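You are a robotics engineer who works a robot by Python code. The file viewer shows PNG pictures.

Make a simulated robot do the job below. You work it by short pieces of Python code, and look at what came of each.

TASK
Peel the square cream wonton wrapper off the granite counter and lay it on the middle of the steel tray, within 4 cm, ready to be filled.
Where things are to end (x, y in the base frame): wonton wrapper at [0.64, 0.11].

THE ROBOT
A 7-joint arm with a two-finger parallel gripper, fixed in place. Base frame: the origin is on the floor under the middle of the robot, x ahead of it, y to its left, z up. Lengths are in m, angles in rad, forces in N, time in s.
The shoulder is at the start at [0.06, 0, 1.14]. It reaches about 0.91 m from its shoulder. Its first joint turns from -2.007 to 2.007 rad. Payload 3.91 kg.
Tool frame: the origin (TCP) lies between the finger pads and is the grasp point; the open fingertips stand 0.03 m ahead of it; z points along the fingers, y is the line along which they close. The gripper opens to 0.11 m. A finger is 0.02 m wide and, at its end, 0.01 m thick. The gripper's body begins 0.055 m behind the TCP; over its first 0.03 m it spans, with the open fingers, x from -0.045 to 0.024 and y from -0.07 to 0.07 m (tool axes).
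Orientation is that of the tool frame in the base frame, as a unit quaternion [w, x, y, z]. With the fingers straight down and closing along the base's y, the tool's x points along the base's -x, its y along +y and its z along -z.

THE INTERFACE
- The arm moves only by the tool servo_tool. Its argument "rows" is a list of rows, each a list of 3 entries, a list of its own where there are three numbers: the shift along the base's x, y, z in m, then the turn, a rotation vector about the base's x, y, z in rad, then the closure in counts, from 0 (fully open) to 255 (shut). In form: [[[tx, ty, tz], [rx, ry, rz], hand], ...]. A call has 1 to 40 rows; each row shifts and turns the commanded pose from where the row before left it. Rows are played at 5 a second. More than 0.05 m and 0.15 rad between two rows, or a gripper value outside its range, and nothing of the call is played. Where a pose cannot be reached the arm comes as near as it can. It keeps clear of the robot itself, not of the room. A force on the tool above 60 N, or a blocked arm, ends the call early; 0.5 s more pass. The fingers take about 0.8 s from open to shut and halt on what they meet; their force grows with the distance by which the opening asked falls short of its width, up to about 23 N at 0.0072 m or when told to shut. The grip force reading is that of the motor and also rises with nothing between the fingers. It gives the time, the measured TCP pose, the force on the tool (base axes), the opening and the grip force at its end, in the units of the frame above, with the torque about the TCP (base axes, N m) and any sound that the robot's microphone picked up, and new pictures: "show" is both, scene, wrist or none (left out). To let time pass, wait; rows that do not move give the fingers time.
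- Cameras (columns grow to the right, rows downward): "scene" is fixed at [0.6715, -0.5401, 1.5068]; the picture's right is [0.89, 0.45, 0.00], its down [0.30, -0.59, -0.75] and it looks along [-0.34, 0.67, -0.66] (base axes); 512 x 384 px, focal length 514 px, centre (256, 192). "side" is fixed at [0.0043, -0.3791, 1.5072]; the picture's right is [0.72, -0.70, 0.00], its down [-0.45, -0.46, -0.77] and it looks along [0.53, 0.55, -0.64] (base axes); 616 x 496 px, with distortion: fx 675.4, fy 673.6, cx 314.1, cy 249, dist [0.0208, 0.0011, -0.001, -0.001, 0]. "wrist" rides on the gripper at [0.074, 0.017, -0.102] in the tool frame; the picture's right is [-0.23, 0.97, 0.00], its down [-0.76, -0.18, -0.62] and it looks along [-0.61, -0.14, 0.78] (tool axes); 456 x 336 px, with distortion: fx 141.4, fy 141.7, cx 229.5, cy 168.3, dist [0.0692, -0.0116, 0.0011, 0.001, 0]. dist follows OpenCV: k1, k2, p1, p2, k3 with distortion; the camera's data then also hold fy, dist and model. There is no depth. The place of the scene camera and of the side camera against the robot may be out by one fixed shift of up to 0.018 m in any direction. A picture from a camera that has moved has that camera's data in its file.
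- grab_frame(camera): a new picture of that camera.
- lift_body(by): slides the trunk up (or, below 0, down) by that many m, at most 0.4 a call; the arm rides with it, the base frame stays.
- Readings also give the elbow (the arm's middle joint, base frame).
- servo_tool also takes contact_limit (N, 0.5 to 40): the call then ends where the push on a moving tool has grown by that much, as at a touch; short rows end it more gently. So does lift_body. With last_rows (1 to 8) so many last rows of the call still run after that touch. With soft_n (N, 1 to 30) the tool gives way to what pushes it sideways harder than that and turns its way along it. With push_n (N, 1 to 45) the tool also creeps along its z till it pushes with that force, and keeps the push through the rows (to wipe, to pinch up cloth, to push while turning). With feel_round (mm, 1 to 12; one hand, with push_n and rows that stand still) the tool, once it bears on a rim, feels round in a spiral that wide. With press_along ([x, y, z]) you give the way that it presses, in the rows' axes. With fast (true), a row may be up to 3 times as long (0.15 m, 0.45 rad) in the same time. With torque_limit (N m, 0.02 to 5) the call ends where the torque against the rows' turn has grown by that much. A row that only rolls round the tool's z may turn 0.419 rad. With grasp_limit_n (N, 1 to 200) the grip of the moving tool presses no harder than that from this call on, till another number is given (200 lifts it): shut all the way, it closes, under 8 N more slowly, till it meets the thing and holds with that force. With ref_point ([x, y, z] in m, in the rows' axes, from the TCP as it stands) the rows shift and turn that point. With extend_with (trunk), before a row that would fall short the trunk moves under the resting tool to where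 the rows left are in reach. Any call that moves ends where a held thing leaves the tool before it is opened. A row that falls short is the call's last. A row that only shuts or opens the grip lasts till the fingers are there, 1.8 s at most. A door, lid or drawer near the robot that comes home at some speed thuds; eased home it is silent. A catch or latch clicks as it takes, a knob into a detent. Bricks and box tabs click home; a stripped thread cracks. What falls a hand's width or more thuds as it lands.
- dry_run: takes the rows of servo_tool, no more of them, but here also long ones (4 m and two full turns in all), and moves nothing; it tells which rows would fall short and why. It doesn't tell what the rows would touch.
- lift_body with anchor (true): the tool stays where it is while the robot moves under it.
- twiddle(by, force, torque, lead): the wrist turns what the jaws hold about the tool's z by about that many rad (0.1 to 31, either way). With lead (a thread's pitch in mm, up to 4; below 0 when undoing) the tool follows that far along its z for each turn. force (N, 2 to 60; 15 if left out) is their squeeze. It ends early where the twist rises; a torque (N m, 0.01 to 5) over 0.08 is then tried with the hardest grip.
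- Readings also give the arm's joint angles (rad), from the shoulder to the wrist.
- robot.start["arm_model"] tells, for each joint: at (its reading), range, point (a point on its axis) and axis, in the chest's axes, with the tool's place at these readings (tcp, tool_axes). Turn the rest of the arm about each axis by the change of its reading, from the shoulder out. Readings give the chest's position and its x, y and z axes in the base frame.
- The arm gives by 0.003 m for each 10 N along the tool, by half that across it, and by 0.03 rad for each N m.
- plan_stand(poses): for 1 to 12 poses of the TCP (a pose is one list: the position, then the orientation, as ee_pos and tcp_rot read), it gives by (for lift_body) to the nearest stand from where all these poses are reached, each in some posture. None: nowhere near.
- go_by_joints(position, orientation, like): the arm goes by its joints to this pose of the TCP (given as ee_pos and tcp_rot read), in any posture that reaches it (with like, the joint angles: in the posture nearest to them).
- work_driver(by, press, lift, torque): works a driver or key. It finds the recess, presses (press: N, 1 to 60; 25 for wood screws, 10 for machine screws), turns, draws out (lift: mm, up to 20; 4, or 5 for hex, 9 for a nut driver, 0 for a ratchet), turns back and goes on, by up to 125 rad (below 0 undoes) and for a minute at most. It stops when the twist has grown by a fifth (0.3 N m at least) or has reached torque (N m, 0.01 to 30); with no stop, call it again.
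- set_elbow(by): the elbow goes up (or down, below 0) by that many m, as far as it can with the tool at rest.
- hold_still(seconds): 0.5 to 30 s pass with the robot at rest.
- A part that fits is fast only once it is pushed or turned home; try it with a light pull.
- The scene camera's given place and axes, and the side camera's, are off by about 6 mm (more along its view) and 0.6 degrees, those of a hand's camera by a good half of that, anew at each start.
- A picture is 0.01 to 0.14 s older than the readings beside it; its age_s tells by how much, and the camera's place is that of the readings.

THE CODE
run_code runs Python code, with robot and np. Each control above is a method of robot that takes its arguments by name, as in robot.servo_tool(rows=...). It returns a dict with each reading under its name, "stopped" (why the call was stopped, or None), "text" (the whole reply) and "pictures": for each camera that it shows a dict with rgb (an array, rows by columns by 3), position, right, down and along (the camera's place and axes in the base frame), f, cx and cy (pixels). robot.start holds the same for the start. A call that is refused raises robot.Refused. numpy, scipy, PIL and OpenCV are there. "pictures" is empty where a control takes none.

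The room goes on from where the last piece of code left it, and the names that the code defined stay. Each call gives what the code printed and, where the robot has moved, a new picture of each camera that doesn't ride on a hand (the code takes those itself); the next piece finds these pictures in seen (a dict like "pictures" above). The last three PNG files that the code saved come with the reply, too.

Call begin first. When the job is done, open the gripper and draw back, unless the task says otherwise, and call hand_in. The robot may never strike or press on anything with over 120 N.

Request:
begin()

```text
The code runs in /workdir/runs/start0.
clock: 0.0
ee_pos: [0.2625, 0.1918, 1.1297]
tcp_rot: [0.0, 0.0, 1.0, 0.0]
contact_force: [-0.6, 0.5, -0.1]
torque: [0.02, -0.03, 0.01]
finger_gap: 0.11
grip_force: 0.0
joint angles: [-0.606, -0.012, 0.154, 2.368, 0.003, 0.785, 0.757]
elbow: [0.0854, 0.0215, 1.5265]
trunk travel left (down, up): [-0.725, 0.265]
chest position: [0.0004, -0.0001, 1.1392]
chest axes: [[1.0, -0.0002, -0.0001], [0.0002, 1.0, -0.0001], [0.0001, 0.0001, 1.0]]
at 0 s; pictures: scene, side
```

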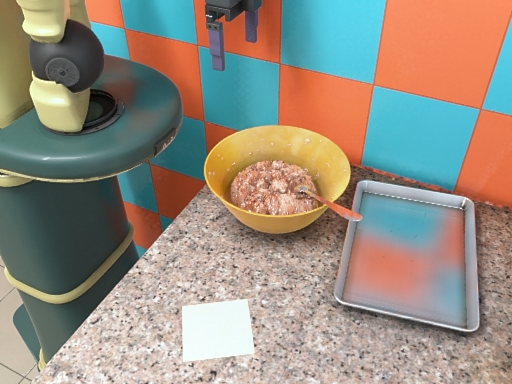

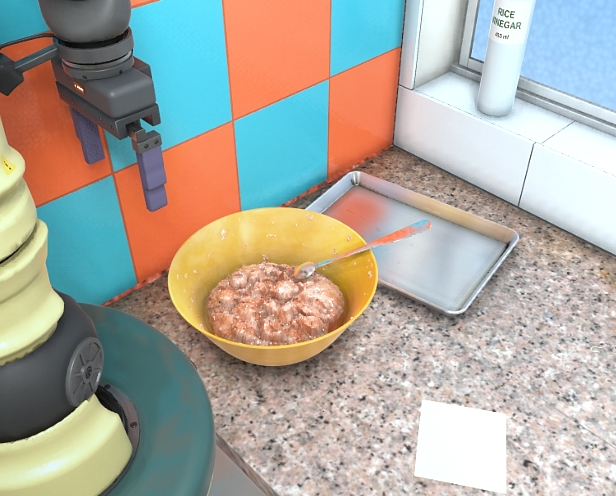

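```python
from PIL import Image
print({k:v for k,v in robot.start.items() if k not in('pictures',)})
for k,p in robot.start['pictures'].items():
    print(k,{a:b for a,b in p.items() if a!='rgb'})
    Image.fromarray(p['rgb']).resize((p['rgb'].shape[1]*2,p['rgb'].shape[0]*2),Image.LANCZOS).save(k+'0.png')
w=robot.grab_frame(camera='wrist')
print(w.keys())
p=w['pictures']['wrist']; print({a:b for a,b in p.items() if a!='rgb'})
Image.fromarray(p['rgb']).resize((912,672),Image.LANCZOS).save('w0.png')
```

```text
{'stopped': None, 'text': 'clock: 0.0\nee_pos: [0.2625, 0.1918, 1.1297]\ntcp_rot: [0.0, 0.0, 1.0, 0.0]\ncontact_force: [-0.6, 0.5, -0.1]\ntorque: [0.02, -0.03, 0.01]\nfinger_gap: 0.11\ngrip_force: 0.0\njoint angles: [-0.606, -0.012, 0.154, 2.368, 0.003, 0.785, 0.757]\nelbow: [0.0854, 0.0215, 1.5265]\ntrunk travel left (down, up): [-0.725, 0.265]\nchest position: [0.0004, -0.0001, 1.1392]\nchest axes: [[1.0, -0.0002, -0.0001], [0.0002, 1.0, -0.0001], [0.0001, 0.0001, 1.0]]', 'clock': 0.0, 'ee_pos': [0.2625, 0.1918, 1.1297], 'tcp_rot': [0.0, 0.0, 1.0, 0.0], 'contact_force': [-0.6, 0.5, -0.1], 'torque': [0.02, -0.03, 0.01], 'finger_gap': 0.11, 'grip_force': 0.0, 'joint angles': [-0.606, -0.012, 0.154, 2.368, 0.003, 0.785, 0.757], 'elbow': [0.0854, 0.0215, 1.5265], 'trunk travel left (down, up)': [-0.725, 0.265], 'chest position': [0.0004, -0.0001, 1.1392], 'chest axes': [[1.0, -0.0002, -0.0001], [0.0002, 1.0, -0.0001], [0.0001, 0.0001, 1.0]], 'arm_model': {'at': [-0.6058, -0.01204, 0.15324, 2.36754, 0.00297, 0.78592, 0.7566], 'range': [[-1.95477, 1.95477], [-0.31416, 2.70526], [-2.56563, 2.56563], [0.03491, 2.56563], [-2.86234, 2.86234], [-2.00713, 2.00713], [-3.00197, 3.00197]], 'point': [[0.0599, -0.0001, -0.0998], [0.0599, -0.0001, 0.0002], [0.0587, -0.0009, 0.1168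], [0.0832, 0.023, 0.3891], [0.1536, 0.0898, 0.3453], [0.2626, 0.1927, 0.1956], [0.2626, 0.1927, 0.1256]], 'axis': [[0.0001, 0.0001, -1.0], [-0.5694, 0.822, 0.0], [-0.0101, -0.007, 0.9999], [-0.6882, 0.7255, -0.0019], [0.5143, 0.486, -0.7066], [-0.6867, 0.727, 0.0002], [0.0, 0.0003, -1.0]], 'slides': [False, False, False, False, False, False, False], 'tcp': [0.2626, 0.1928, -0.0094], 'tool_axes': [[-1.0, -0.0003, 0.0], [-0.0003, 1.0, 0.0003], [0.0, 0.0003, -1.0]]}}
scene {'position': array([ 0.6715, -0.5401,  1.5068]), 'right': array([0.8938, 0.4484, 0.    ]), 'down': array([ 0.2954, -0.5888, -0.7523]), 'along': array([-0.3373,  0.6725, -0.6588]), 'f': 513.9, 'cx': 256.0, 'cy': 192.0, 'age_s': 0.049}
wrist {'position': array([0.1891, 0.2093, 1.2323]), 'right': array([ 2.267e-01,  9.740e-01, -5.000e-04]), 'down': array([ 0.7617, -0.1769,  0.6234]), 'along': array([ 0.6071, -0.1417, -0.7819]), 'f': 141.4, 'cx': 229.5, 'cy': 168.3, 'fy': 141.7, 'dist': array([ 0.0692, -0.0116,  0.0011,  0.001 ,  0.    ]), 'model': 'radial', 'age_s': 0.027}
side {'position': array([ 0.0043, -0.3791,  1.5072]), 'right': array([ 0.7166, -0.6975,  0.    ]), 'down': array([-0.4478, -0.4601, -0.7667]), 'along': array([ 0.5348,  0.5494, -0.642 ]), 'f': 675.4, 'cx': 314.1, 'cy': 249.0, 'fy': 673.6, 'dist': array([ 0.0208,  0.0011, -0.001 , -0.001 ,  0.    ]), 'model': 'radial', 'age_s': 0.042}
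dict_keys(['stopped', 'text', 'taken', 'pictures'])
{'position': array([0.1891, 0.2093, 1.2323]), 'right': array([ 2.267e-01,  9.740e-01, -5.000e-04]), 'down': array([ 0.7617, -0.1769,  0.6234]), 'along': array([ 0.6071, -0.1417, -0.7819]), 'f': 141.4, 'cx': 229.5, 'cy': 168.3, 'fy': 141.7, 'dist': array([ 0.0692, -0.0116,  0.0011,  0.001 ,  0.    ]), 'model': 'radial', 'age_s': 0.027}
at 0 s; pictures: wrist0.png, side0.png, w0.png
```

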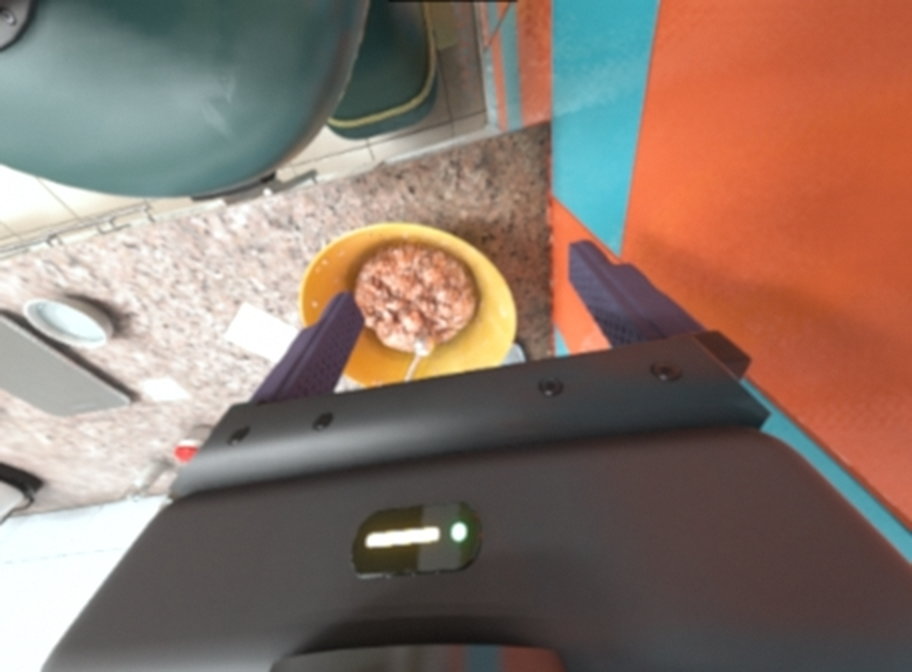

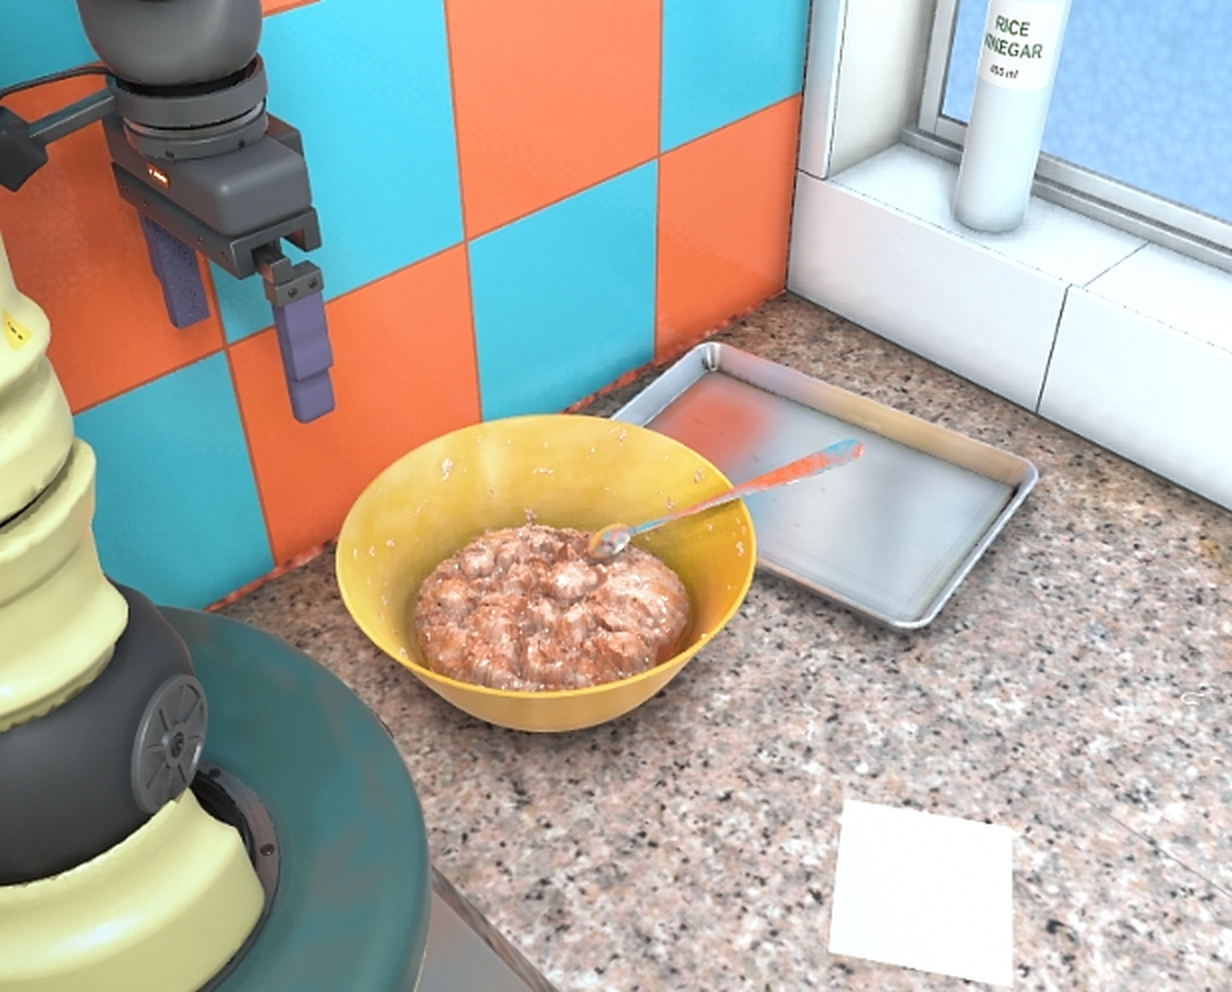

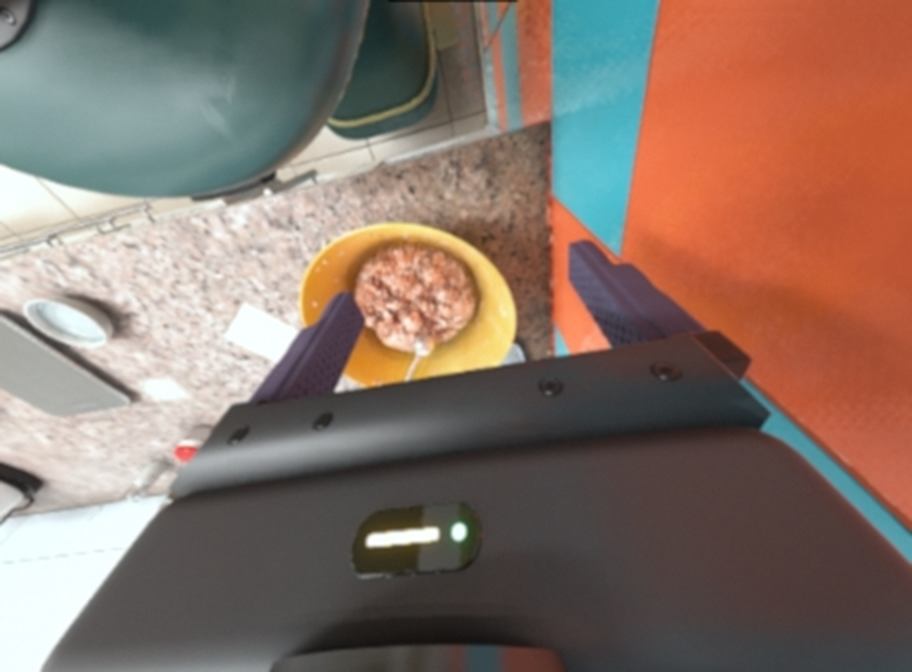

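```python
import cv2
from scipy.spatial.transform import Rotation as R
def K(p): return np.array([[p['f'],0,p['cx']],[0,p.get('fy',p['f']),p['cy']],[0,0,1.]])
def ray(p,uv):
    n=cv2.undistortPoints(np.array([[uv]],float),K(p),np.array(p.get('dist',np.zeros(5)),float))[0,0]
    d=n[0]*p['right']+n[1]*p['down']+p['along']; return d/np.linalg.norm(d)
def onz(p,uv,z):
    d=ray(p,uv); return p['position']+d*(z-p['position'][2])/d[2]
def tri(*obs):
    A=np.zeros((3,3));b=np.zeros(3)
    for p,uv in obs:
        d=ray(p,uv);M=np.eye(3)-np.outer(d,d);A+=M;b+=M@p['position']
    x=np.linalg.solve(A,b)
    return x,[float(np.linalg.norm(np.cross(x-p['position'],ray(p,uv)))) for p,uv in obs]
def proj(p,X):
    X=np.atleast_2d(X)-p['position'];c=np.stack([X@p['right'],X@p['down'],X@p['along']],1)
    return cv2.projectPoints(c,np.zeros(3),np.zeros(3),K(p),np.array(p.get('dist',np.zeros(5)),float))[0][:,0]
def crop(p,box,s,name):
    im=Image.fromarray(p['rgb']).crop(box); im.resize((im.width*s,im.height*s),Image.BICUBIC).save(name)
S0=robot.start['pictures']['scene'];D0=robot.start['pictures']['side']
np.set_printoptions(precision=4,suppress=True)
for a,b in [((182,306),(422.5,400)),((247.5,299),(506.5,413.5)),((254.5,352.5),(506,492)),((183,361),(415,475))]:
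    print(tri((S0,a),(D0,b)))
print('spoon',tri((S0,(361,218)),(D0,(431,224))))
print('tray')
for a,b in [((361,181),(355,172)),((472,199),(518,234)),((477,330),(455,315))]:
    print(tri((S0,a),(D0,b)))
crop(S0,(150,270,290,384),6,'a.png');crop(D0,(390,380,530,496),6,'b.png');crop(S0,(300,150,500,350),4,'c.png')
```

```text
(array([ 0.386 , -0.17  ,  0.9235]), [0.02876751735431762, 0.028767517354317537])
(array([ 0.4617, -0.1857,  0.9273]), [0.02710526980793547, 0.027105269807935435])
(array([ 0.4682, -0.1995,  0.8045]), [0.03941493255373647, 0.039414932553736404])
(array([ 0.383 , -0.1809,  0.7962]), [0.030875899982309517, 0.03087589998230945])
spoon (array([ 0.569 , -0.0051,  0.9961]), [0.0022258268970388713, 0.002225826897038743])
tray
(array([0.5456, 0.0904, 1.0125]), [0.021218778624905538, 0.021218778624905375])
(array([ 0.673 , -0.0431,  1.0318]), [0.07157307362431929, 0.07157307362431935])
(array([0.7736, 0.0762, 0.6894]), [0.044850408070461326, 0.04485040807046144])
at 0 s; pictures: a.png, b.png, c.png
```

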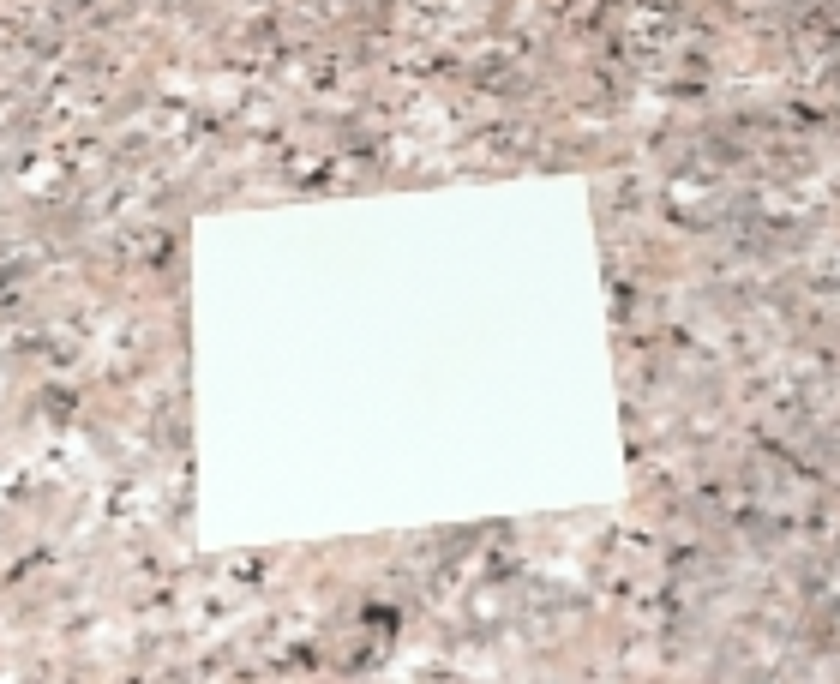

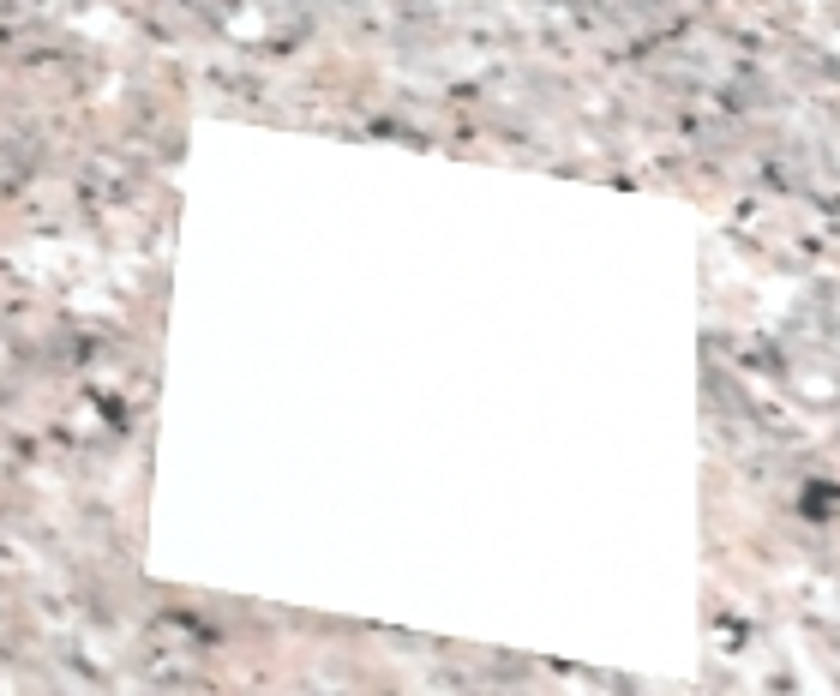

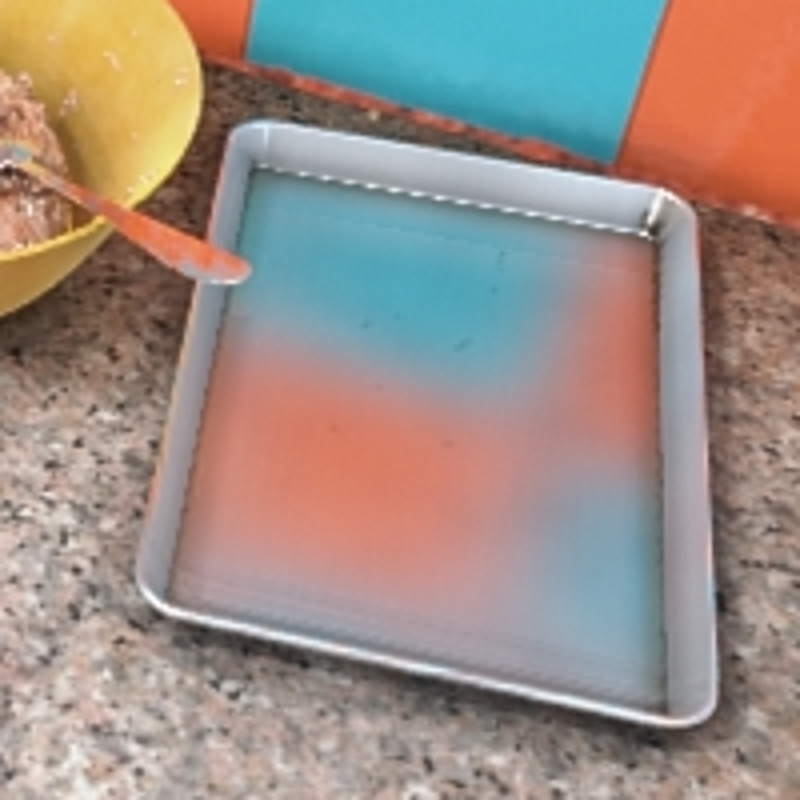

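```python
sc=[(182,306),(247.3,298.9),(254.2,352.4),(183,361.3)]
sd=[(414.4,475.3),(422.2,399.5),(506.1,413.8),(506,493.3)]
W=[]
for a,b in zip(sc,sd):
    x,e=tri((S0,a),(D0,b));W.append(x);print(x,e)
W=np.array(W);print(W.mean(0),[np.linalg.norm(W[i]-W[(i+1)%4]) for i in range(4)])
print('tray')
for a,b in [((469,198),(355,172)),((476,330),(518,234)),((337,301),(455,315))]:
    print(tri((S0,a),(D0,b)))
W0=w['pictures']['wrist']
for uv in [(121,152),(112,170),(80,194),(33,160),(92,227)]:
    print(uv,onz(W0,uv,W.mean(0)[2]))
```

```text
[ 0.358  -0.168   0.8605] [0.0013718216811337443, 0.0013718216811336274]
[ 0.4411 -0.112   0.8615] [0.0010379396246700456, 0.0010379396246699988]
[ 0.4928 -0.1919  0.8643] [0.001902874302603976, 0.0019028743026040938]
[ 0.41   -0.2469  0.8611] [0.0020730049035377605, 0.002073004903537737]
[ 0.4255 -0.1797  0.8618] [np.float64(0.10028186670195857), np.float64(0.09524192646654675), np.float64(0.09946851051381166), np.float64(0.09446020143283385)]
tray
(array([0.7051, 0.2446, 0.8906]), [0.000812030786193672, 0.0008120307861936074])
(array([ 0.7613, -0.0313,  0.8858]), [0.0005675228931519135, 0.0005675228931518824])
(array([ 0.5683, -0.0631,  0.8755]), [6.300554892044978e-05, 6.300554892025091e-05])
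(121, 152) [ 0.3429 -0.1587  0.8618]
(112, 170) [ 0.3965 -0.2325  0.8618]
(80, 194) [ 0.469  -0.42    0.8618]
(33, 160) [ 0.3128 -0.42    0.8618]
(92, 227) [ 0.6687 -0.5542  0.8618]
at 0 s; pictures: none, as the robot has not moved
```

```python
last=robot.start
def q2R(q): return R.from_quat([q[1],q[2],q[3],q[0]])
def R2q(r):
    q=r.as_quat(); return [q[3],q[0],q[1],q[2]]
RD=q2R([0,0,1,0])
cmdP=np.array(last['ee_pos']);cmdR=RD;hand=0
def mk(P,Rt=None,h=None,step=0.03,astep=0.1,P0=None,R0=None):
    P0=np.array(last['ee_pos']) if P0 is None else np.array(P0)
    R0=q2R(last['tcp_rot']) if R0 is None else R0
    Rt=R0 if Rt is None else Rt
    d=np.array(P)-P0; rv=(Rt*R0.inv()).as_rotvec()
    n=int(max(1,np.ceil(np.linalg.norm(d)/step),np.ceil(np.linalg.norm(rv)/astep)))
    return [[(d/n).tolist(),(rv/n).tolist(),int(hand if h is None else h)] for i in range(n)]
def rep(r):
    print({k:r.get(k) for k in ['stopped','clock','ee_pos','tcp_rot','contact_force','torque','finger_gap','grip_force']})
def go(P,Rt=None,h=None,step=0.03,astep=0.1,**kw):
    global last,hand
    if h is not None: hand=h
    last=robot.servo_tool(rows=mk(P,Rt,h,step,astep),**kw);rep(last);return last
def wrist(name='w.png',s=2,box=None):
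    p=robot.grab_frame(camera='wrist')['pictures']['wrist']
    crop(p,box or (0,0,456,336),s,name);return p
print(robot.dry_run(rows=mk([0.45,-0.18,1.13])+[[[0,0,-0.24],[0,0,0],0]])['text'])
go([0.36,0.1,1.13]);go([0.47,-0.18,1.13]);print(last['text'])
W1=wrist('w1.png')
```

```text
every row is in reach
{'stopped': None, 'clock': 1.5, 'ee_pos': [0.3605, 0.0998, 1.1298], 'tcp_rot': [-0.001, 0.0, 1.0, 0.001], 'contact_force': [0.4, -0.6, -0.3], 'torque': [-0.01, 0.0, 0.01], 'finger_gap': 0.11, 'grip_force': 0.1}
{'stopped': None, 'clock': 4.1, 'ee_pos': [0.4711, -0.1814, 1.1304], 'tcp_rot': [-0.001, 0.0, 1.0, 0.001], 'contact_force': [0.4, -0.1, 1.6], 'torque': [0.05, 0.02, -0.01], 'finger_gap': 0.11, 'grip_force': 0.1}
clock: 4.1
ee_pos: [0.4711, -0.1814, 1.1304]
tcp_rot: [-0.001, 0.0, 1.0, 0.001]
contact_force: [0.4, -0.1, 1.6]
torque: [0.05, 0.02, -0.01]
finger_gap: 0.11
grip_force: 0.1
joint angles: [0.199, 0.379, -0.279, 1.834, 0.126, 0.949, -0.532]
elbow: [0.2273, -0.0431, 1.4886]
joints allow a turn about the tool's z of: [4.538, -3.665]
trunk travel left (down, up): [-0.725, 0.265]
chest position: [0.0005, -0.0004, 1.1392]
chest axes: [[1.0, -0.0002, -0.0002], [0.0002, 1.0, 0.0002], [0.0002, -0.0002, 1.0]]
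at 4 s; pictures: scene, side, w1.png
```

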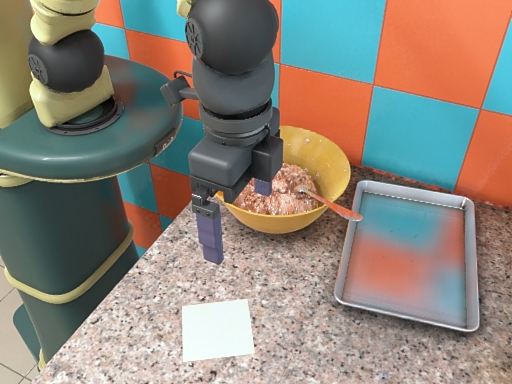

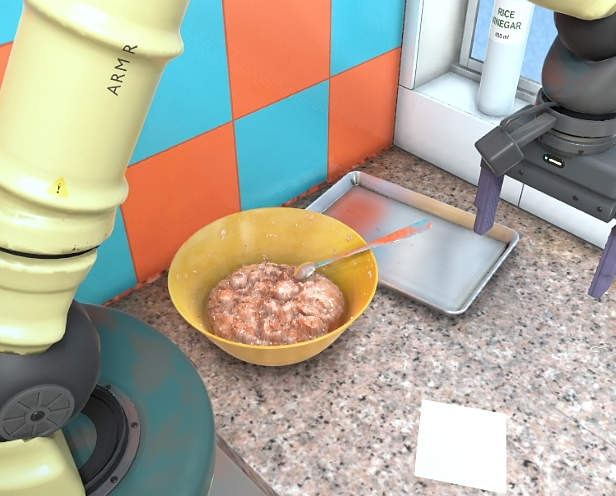

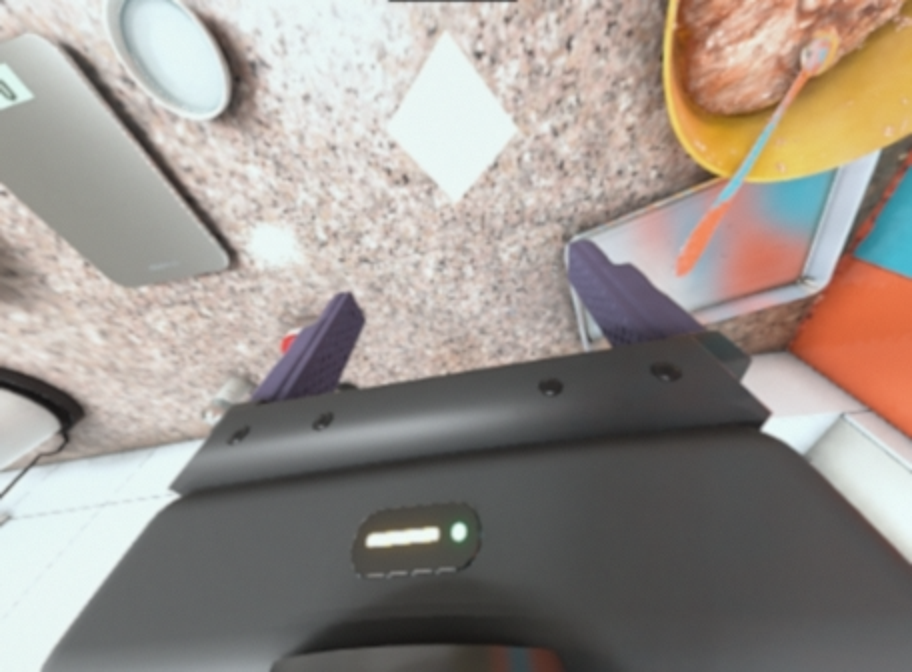

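```python
go([0.44,-0.18,0.96]);W2=wrist('w2.png',4,(110,10,350,200))
crop(W1,(170,0,290,120),6,'w1.png')
```

```text
{'stopped': None, 'clock': 5.8, 'ee_pos': [0.4385, -0.1762, 0.9602], 'tcp_rot': [0.0, 0.0, 1.0, 0.0], 'contact_force': [0.2, 0.2, 0.0], 'torque': [0.01, -0.02, 0.03], 'finger_gap': 0.11, 'grip_force': 0.1}
at 6 s; pictures: scene, side, w2.png, w1.png
```

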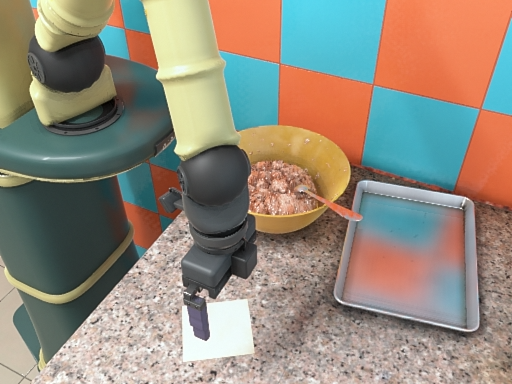

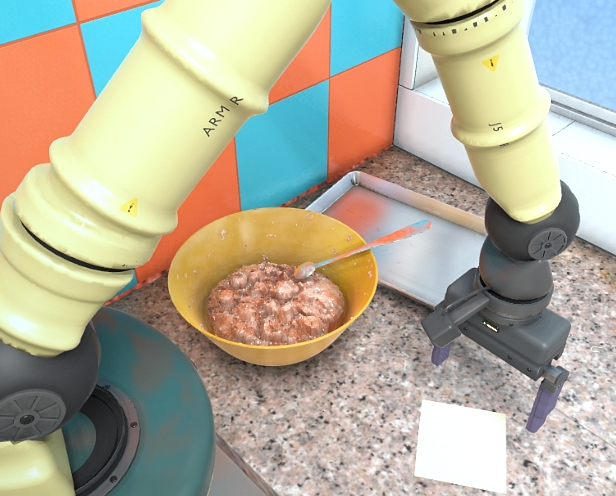

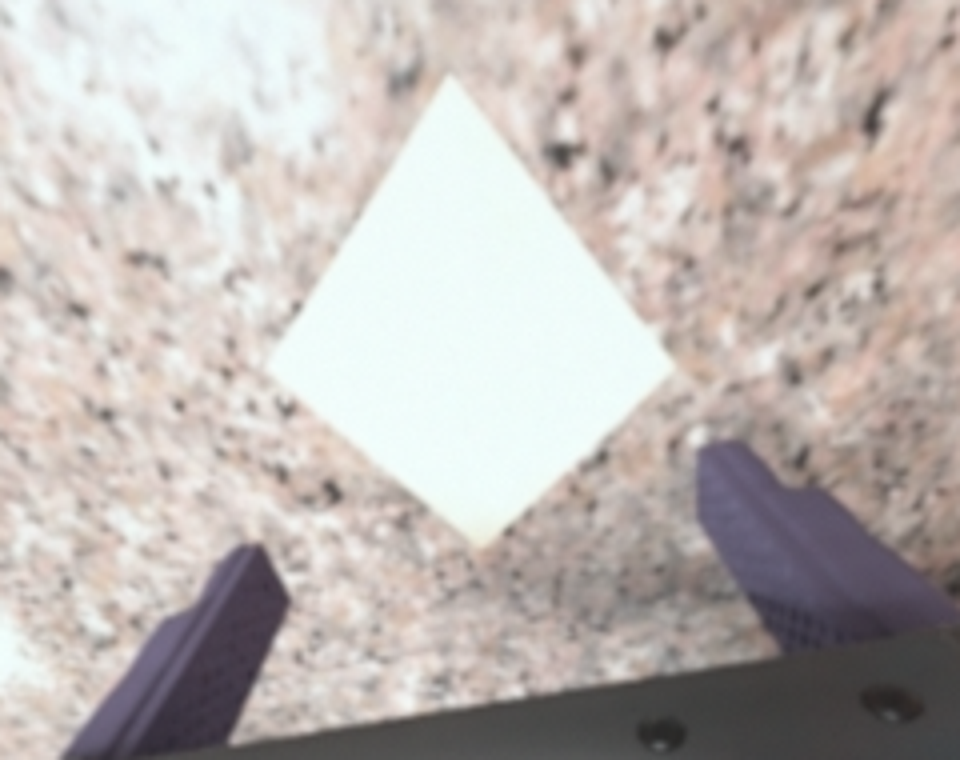

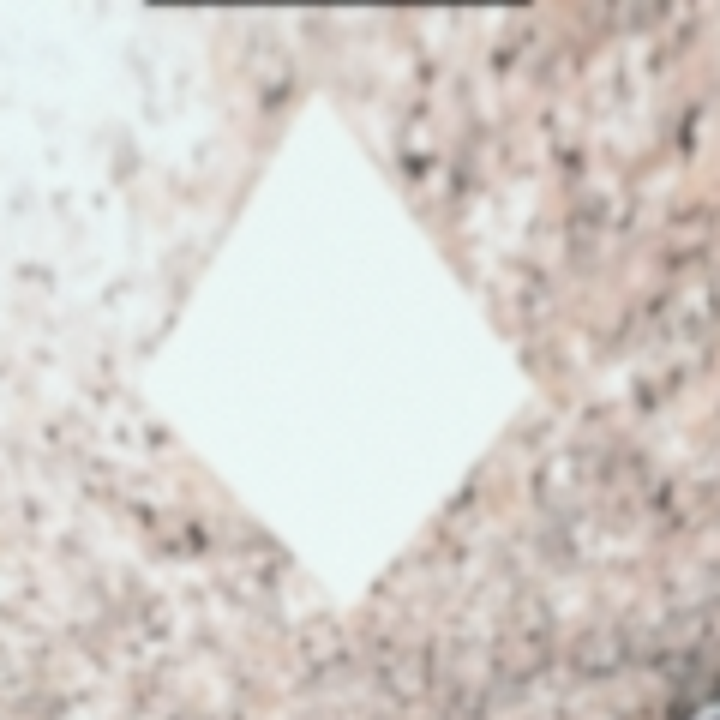

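```python
c1=[(170+318/6-.5,88/6-.5),(170+540/6-.5,390/6-.5),(170+345/6-.5,612/6-.5),(170+135/6-.5,380/6-.5)]
c2=[(110+450/4-.5,10+70/4-.5),(110+680/4-.5,10+368/4-.5),(110+482/4-.5,10+552/4-.5),(110+265/4-.5,10+368/4-.5)]
for a,b in zip(c1,c2):
    print(tri((W1,a),(W2,b)),onz(W2,b,0.86))
print(last['text'])
# fingertips in fixed cameras
P=np.array(last['ee_pos'])
for s in (-1,1):
    X=P+[0,s*0.06,-0.03]; print(proj(seen['scene'],X),proj(seen['side'],X),proj(W2,X))
crop(seen['scene'],(150,250,290,384),6,'a.png');crop(seen['side'],(410,320,590,496),5,'b.png')
for z in (0.94,0.95,0.96,0.97):
    print(z,[onz(S0,uv,z)[:2] for uv in [(204,172),(351,170),(277,125),(277,217)]],[onz(D0,uv,z)[:2] for uv in [(168,280),(378,275),(273,207),(273,347)]])
```

```text
(array([ 0.3444, -0.1645,  0.8428]), [0.0006071672182938239, 0.0006071672182938969]) [ 0.3458 -0.1648  0.86  ]
(array([ 0.432 , -0.1048,  0.845 ]), [0.000538088298655925, 0.0005380882986559174]) [ 0.4275 -0.1092  0.86  ]
(array([ 0.4845, -0.1891,  0.8504]), [0.0005071181631336873, 0.0005071181631336065]) [ 0.4791 -0.1873  0.86  ]
(array([ 0.3965, -0.2422,  0.8581]), [0.0006337385976365073, 0.0006337385976365598]) [ 0.3967 -0.241   0.86  ]
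clock: 5.8
ee_pos: [0.4385, -0.1762, 0.9602]
tcp_rot: [0.0, 0.0, 1.0, 0.0]
contact_force: [0.2, 0.2, 0.0]
torque: [0.01, -0.02, 0.03]
finger_gap: 0.11
grip_force: 0.1
joint angles: [0.307, 0.627, -0.169, 2.1, 0.237, 0.435, -0.661]
elbow: [0.3043, -0.0846, 1.4314]
joints allow a turn about the tool's z of: [4.538, -3.665]
trunk travel left (down, up): [-0.725, 0.265]
chest position: [0.0004, -0.0001, 1.1392]
chest axes: [[1.0, -0.0002, 0.0], [0.0002, 1.0, -0.0001], [0.0, 0.0001, 1.0]]
[[200.1877 336.2176]] [[524.1719 429.496 ]] [[179.0528 157.2397]]
[[243.4356 271.7297]] [[429.6372 363.5219]] [[291.4947 134.0576]]
0.94 [array([0.276 , 0.0452]), array([0.5044, 0.166 ]), array([0.3285, 0.2358]), array([ 0.4381, -0.0004])] [array([0.3053, 0.1894]), array([0.4986, 0.0141]), array([0.4998, 0.2132]), array([0.325, 0.016])]
0.95 [array([0.283 , 0.0349]), array([0.5074, 0.1535]), array([0.3346, 0.2221]), array([ 0.4422, -0.0099])] [array([0.3   , 0.1794]), array([0.4899, 0.0072]), array([0.4911, 0.2027]), array([0.3194, 0.009 ])]
0.96 [array([0.29  , 0.0245]), array([0.5103, 0.1411]), array([0.3406, 0.2084]), array([ 0.4463, -0.0194])] [array([0.2947, 0.1694]), array([0.4812, 0.0003]), array([0.4823, 0.1923]), array([0.3137, 0.0021])]
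0.97 [array([0.297 , 0.0142]), array([0.5133, 0.1286]), array([0.3467, 0.1947]), array([ 0.4504, -0.0289])] [array([0.2894, 0.1594]), array([ 0.4725, -0.0067]), array([0.4736, 0.1819]), array([ 0.3081, -0.0049])]
at 6 s; pictures: a.png, b.png
```

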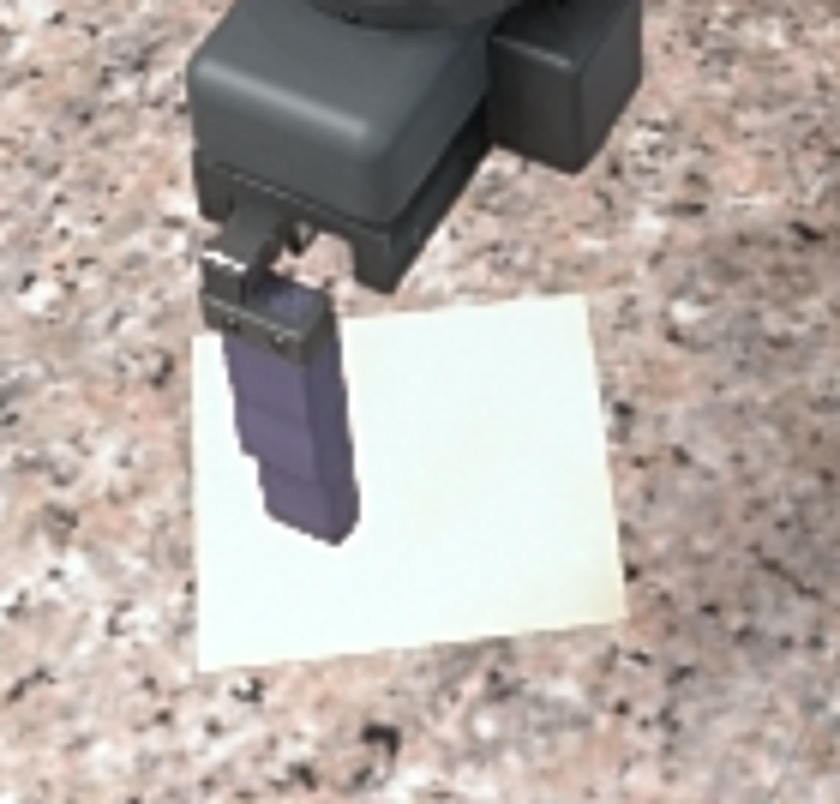

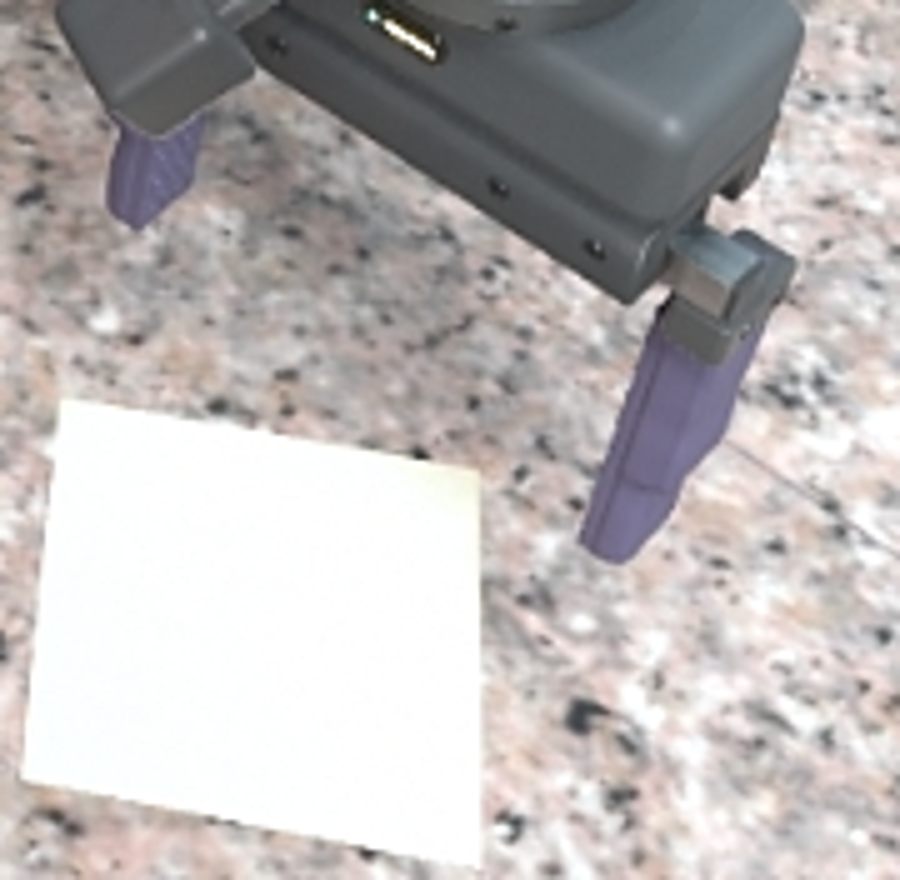

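```python
def yawR(deg): return R.from_euler('z',deg,degrees=True)*RD
def cnt(g): return int(round(255*(1-g/0.11)))
e1=np.array([np.cos(np.radians(33.7)),np.sin(np.radians(33.7)),0]);e2=np.array([e1[1],-e1[0],0])
RG=yawR(33.7-90)
go([0.53,-0.2,0.97],RG,h=cnt(0.035))
W3=wrist('w3.png',2)
obs=[(last,dict(seen))]
go([0.53,-0.2,0.915],RG)
last=robot.servo_tool(rows=[[[0,0,-0.002],[0,0,0],hand]]*25,contact_limit=2.5);rep(last)
r=robot.hold_still(seconds=1);rep(r)
W4=wrist('w4.png',2)
```

```text
{'stopped': None, 'clock': 8.2, 'ee_pos': [0.5307, -0.203, 0.9689], 'tcp_rot': [0.0, 0.472, 0.882, 0.003], 'contact_force': [0.6, 0.4, 0.1], 'torque': [0.01, -0.03, 0.02], 'finger_gap': 0.0347, 'grip_force': 0.1}
{'stopped': None, 'clock': 9.0, 'ee_pos': [0.5306, -0.197, 0.9164], 'tcp_rot': [0.0, 0.471, 0.882, -0.003], 'contact_force': [0.2, -0.3, -0.2], 'torque': [-0.01, -0.02, -0.02], 'finger_gap': 0.0347, 'grip_force': 0.0}
{'stopped': "stopped in row 20: the force on the tool changed by as much as was asked; the commanded pose now lies on the row's line, as far along as the tool got", 'clock': 13.5, 'ee_pos': [0.5309, -0.1983, 0.8801], 'tcp_rot': [0.001, 0.472, 0.882, -0.002], 'contact_force': [0.7, -1.6, 1.5], 'torque': [0.03, -0.09, -0.08], 'finger_gap': 0.0348, 'grip_force': 0.4}
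{'stopped': None, 'clock': 14.5, 'ee_pos': [0.5306, -0.1981, 0.8801], 'tcp_rot': [0.001, 0.472, 0.882, -0.002], 'contact_force': [1.3, -0.9, 0.4], 'torque': [-0.02, -0.05, -0.05], 'finger_gap': 0.0347, 'grip_force': 0.3}
at 15 s; pictures: scene, side, w3.png, w4.png
```

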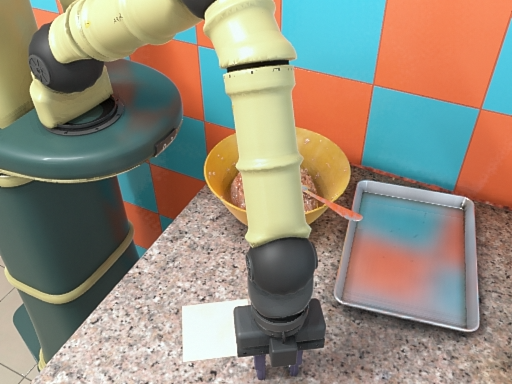

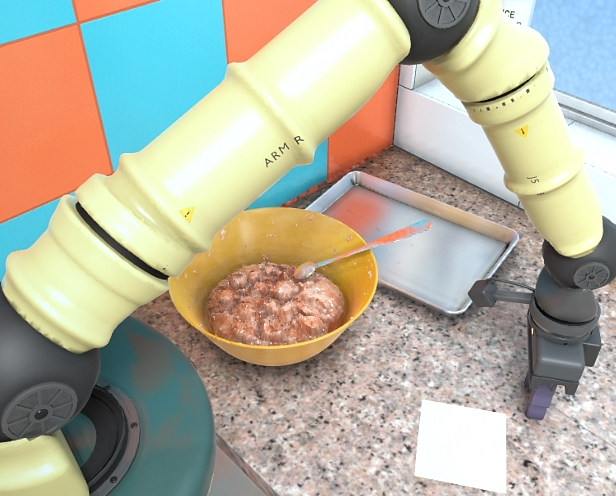

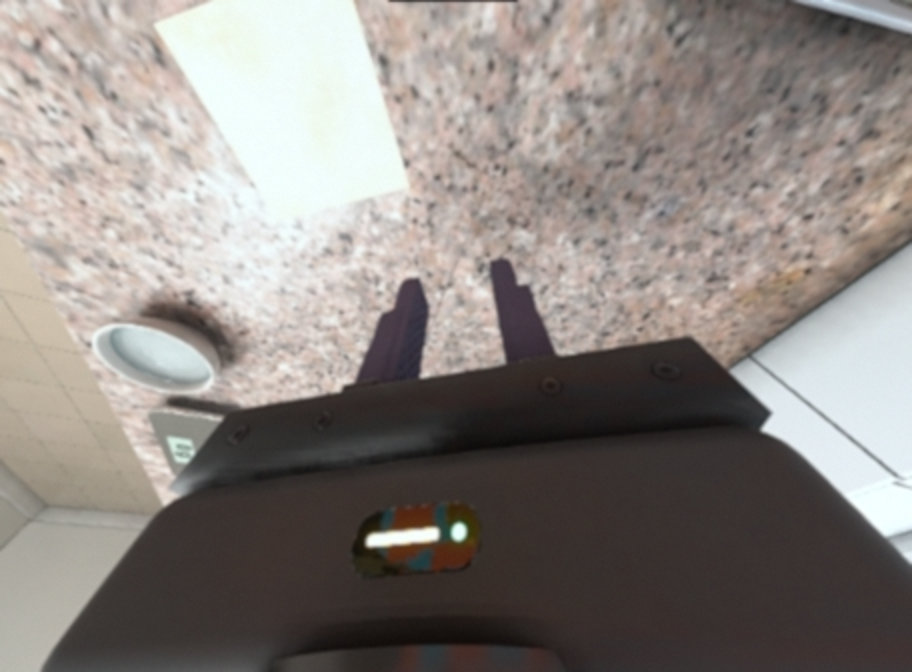

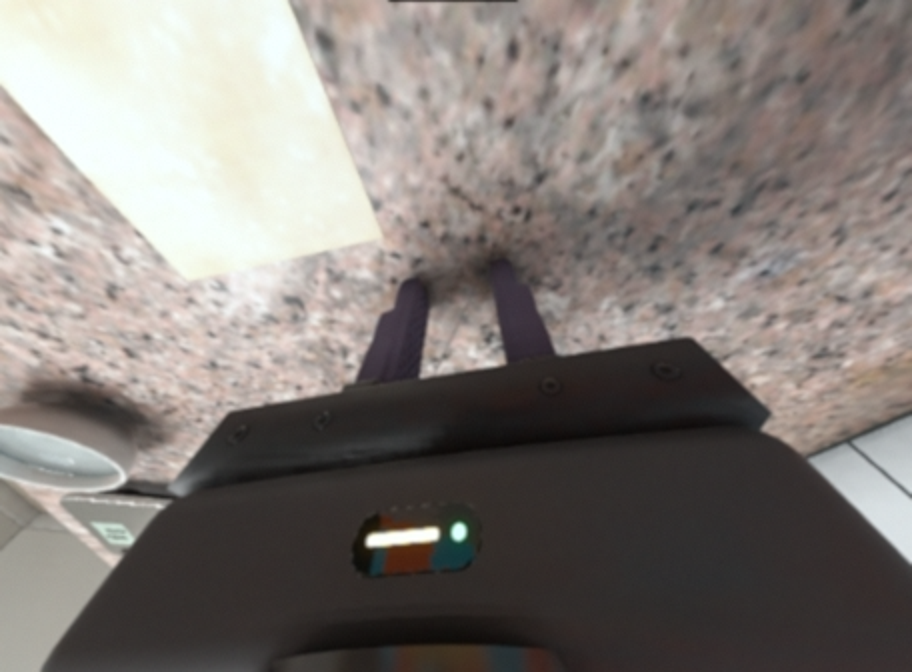

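```python
Z=[[0,0,0],[0,0,0]]
last=robot.servo_tool(rows=[Z+[hand]]*8,push_n=3);rep(last);print(last['text'])
S_t=robot.grab_frame(camera='scene')['pictures']['scene'];D_t=robot.grab_frame(camera='side')['pictures']['side'];P_t=np.array(last['ee_pos'])
go(P_t+[0,0,0.04],RG)
zc=0.851
for p,cs in [(W1,c1),(W2,c2),(W3,[(156/2,23/2),(409/2,188/2),(279/2,221/2)]),(W4,[(383/2,238/2),(190/2,281/2)])]:
    print([onz(p,uv,zc)[:2] for uv in cs])
print([onz(S0,uv,zc+0.011)[:2] for uv in sc]);print([onz(D0,uv,zc+0.011)[:2] for uv in sd])
for s in (-1,1):
    X=P_t+s*0.0224*e1+[0,0,-0.03];print(proj(S_t,X),proj(D_t,X),proj(W4,X))
crop(S_t,(230,330,330,384),8,'a.png');crop(D_t,(490,360,590,440),8,'b.png');crop(W4,(170,100,290,190),8,'c.png')
```

```text
{'stopped': None, 'clock': 16.3, 'ee_pos': [0.5307, -0.1981, 0.8801], 'tcp_rot': [0.0, 0.472, 0.881, -0.002], 'contact_force': [-0.4, -0.4, 3.4], 'torque': [0.02, -0.02, -0.03], 'finger_gap': 0.0345, 'grip_force': 0.0}
clock: 16.3
ee_pos: [0.5307, -0.1981, 0.8801]
tcp_rot: [0.0, 0.472, 0.881, -0.002]
contact_force: [-0.4, -0.4, 3.4]
mean force: [0.2, -0.31, 2.98]
torque: [0.02, -0.02, -0.03]
finger_gap: 0.0345
grip_force: 0.0
joint angles: [0.15, 0.962, -0.367, 1.735, 0.583, 0.555, 0.106]
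elbow: [0.3938, -0.0629, 1.3349]
joints allow a turn about the tool's z of: [3.316, -4.538]
trunk travel left (down, up): [-0.724, 0.266]
chest position: [0.0001, -0.0001, 1.1395]
chest axes: [[1.0, -0.0002, 0.0], [0.0002, 1.0, -0.0001], [0.0, 0.0001, 1.0]]
{'stopped': None, 'clock': 17.1, 'ee_pos': [0.5292, -0.1976, 0.9194], 'tcp_rot': [0.0, 0.472, 0.882, -0.003], 'contact_force': [0.1, -0.8, -0.1], 'torque': [0.03, -0.02, 0.01], 'finger_gap': 0.0345, 'grip_force': 0.1}
[array([ 0.3458, -0.1639]), array([ 0.4312, -0.1053]), array([ 0.4842, -0.1895]), array([ 0.396 , -0.2442])]
[array([ 0.345 , -0.1649]), array([ 0.4303, -0.1069]), array([ 0.4842, -0.1885]), array([ 0.3981, -0.2446])]
[array([ 0.3517, -0.1601]), array([ 0.4886, -0.1848]), array([ 0.4052, -0.241 ])]
[array([ 0.4883, -0.1847]), array([ 0.4044, -0.2407])]
[array([ 0.3588, -0.1674]), array([ 0.4414, -0.1111]), array([ 0.4924, -0.1886]), array([ 0.4105, -0.2451])]
[array([ 0.3565, -0.1699]), array([ 0.4402, -0.1133]), array([ 0.4935, -0.1932]), array([ 0.4085, -0.2491])]
[[259.8294 375.5444]] [[526.0942 419.6967]] [[209.2121 149.0637]]
[[291.8877 371.8599]] [[525.0798 389.4918]] [[250.4402 140.489 ]]
at 17 s; pictures: scene, side, a.png, b.png, c.png
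```

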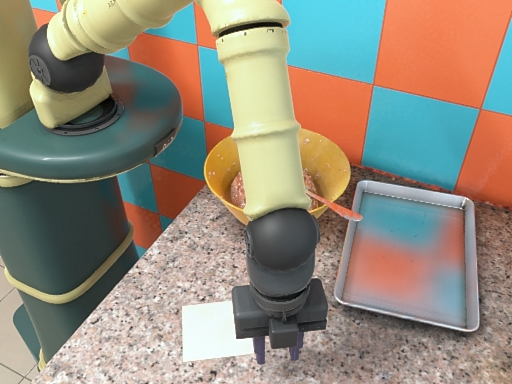

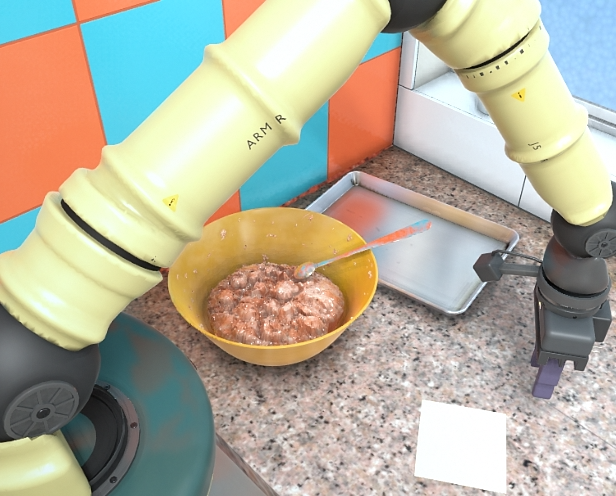

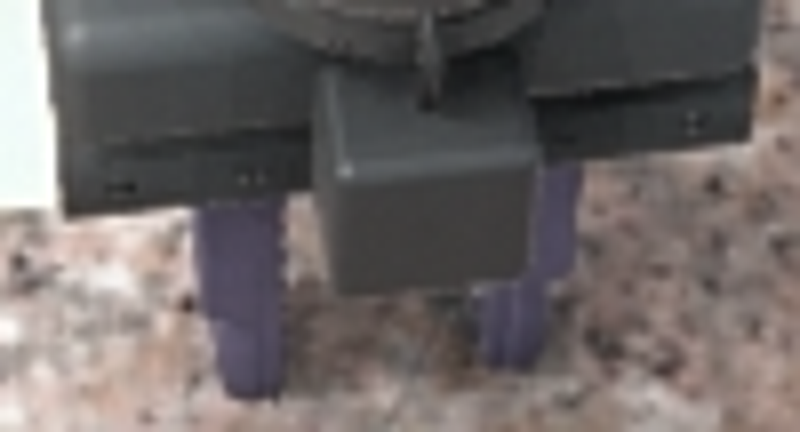

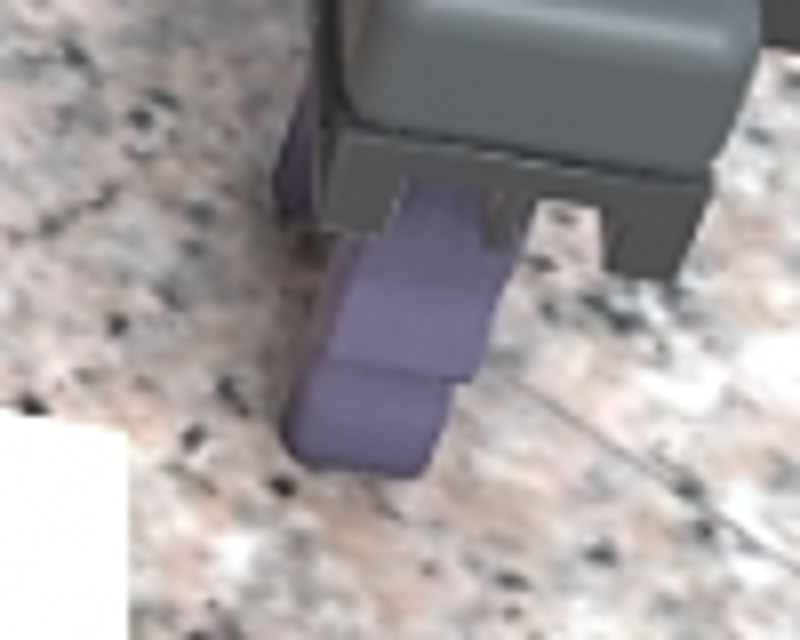

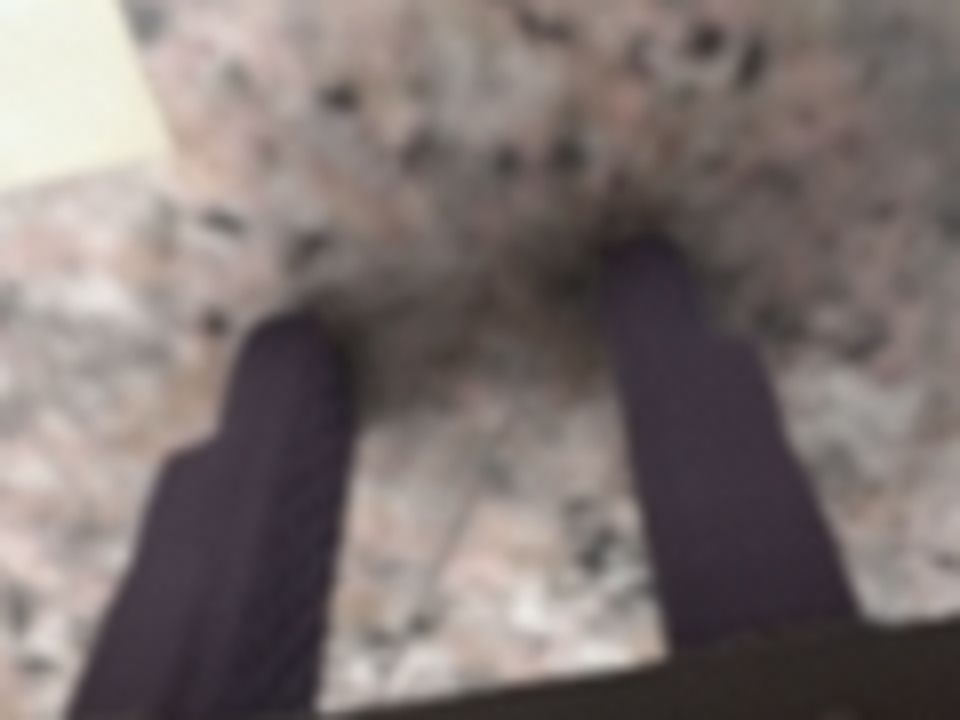

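```python
Em=np.array([0.460,-0.146,0])
G=Em-0.022*e1
go([G[0],G[1],0.92],RG,h=cnt(0.030),step=0.02)
go([G[0],G[1],0.889],RG,step=0.008)
W5=wrist('w5.png',4,(110,20,350,200))
Rn=q2R(last['tcp_rot']);P=np.array(last['ee_pos'])
for y in (-0.025,-0.015,0.015,0.025):
    print(y,proj(W5,P+Rn.apply([0.009,y,0.03])),proj(W5,P+Rn.apply([0.009,y,0.038])))
```

```text
{'stopped': None, 'clock': 18.6, 'ee_pos': [0.4436, -0.1595, 0.9201], 'tcp_rot': [-0.001, 0.471, 0.882, -0.001], 'contact_force': [-0.3, 0.0, 0.3], 'torque': [-0.01, 0.03, 0.0], 'finger_gap': 0.0307, 'grip_force': 0.1}
{'stopped': None, 'clock': 19.7, 'ee_pos': [0.4406, -0.1561, 0.8895], 'tcp_rot': [0.001, 0.47, 0.882, 0.003], 'contact_force': [-1.3, -0.1, 0.0], 'torque': [0.03, -0.01, -0.02], 'finger_gap': 0.0307, 'grip_force': 0.1}
-0.025 [[203.7939 143.6686]] [[204.8263 140.0522]]
-0.015 [[213.0062 141.7212]] [[213.6721 138.1505]]
0.015 [[241.6953 135.552 ]] [[241.187  132.1273]]
0.025 [[251.6902 133.3661]] [[250.7561 129.9948]]
at 20 s; pictures: scene, side, w5.png
```

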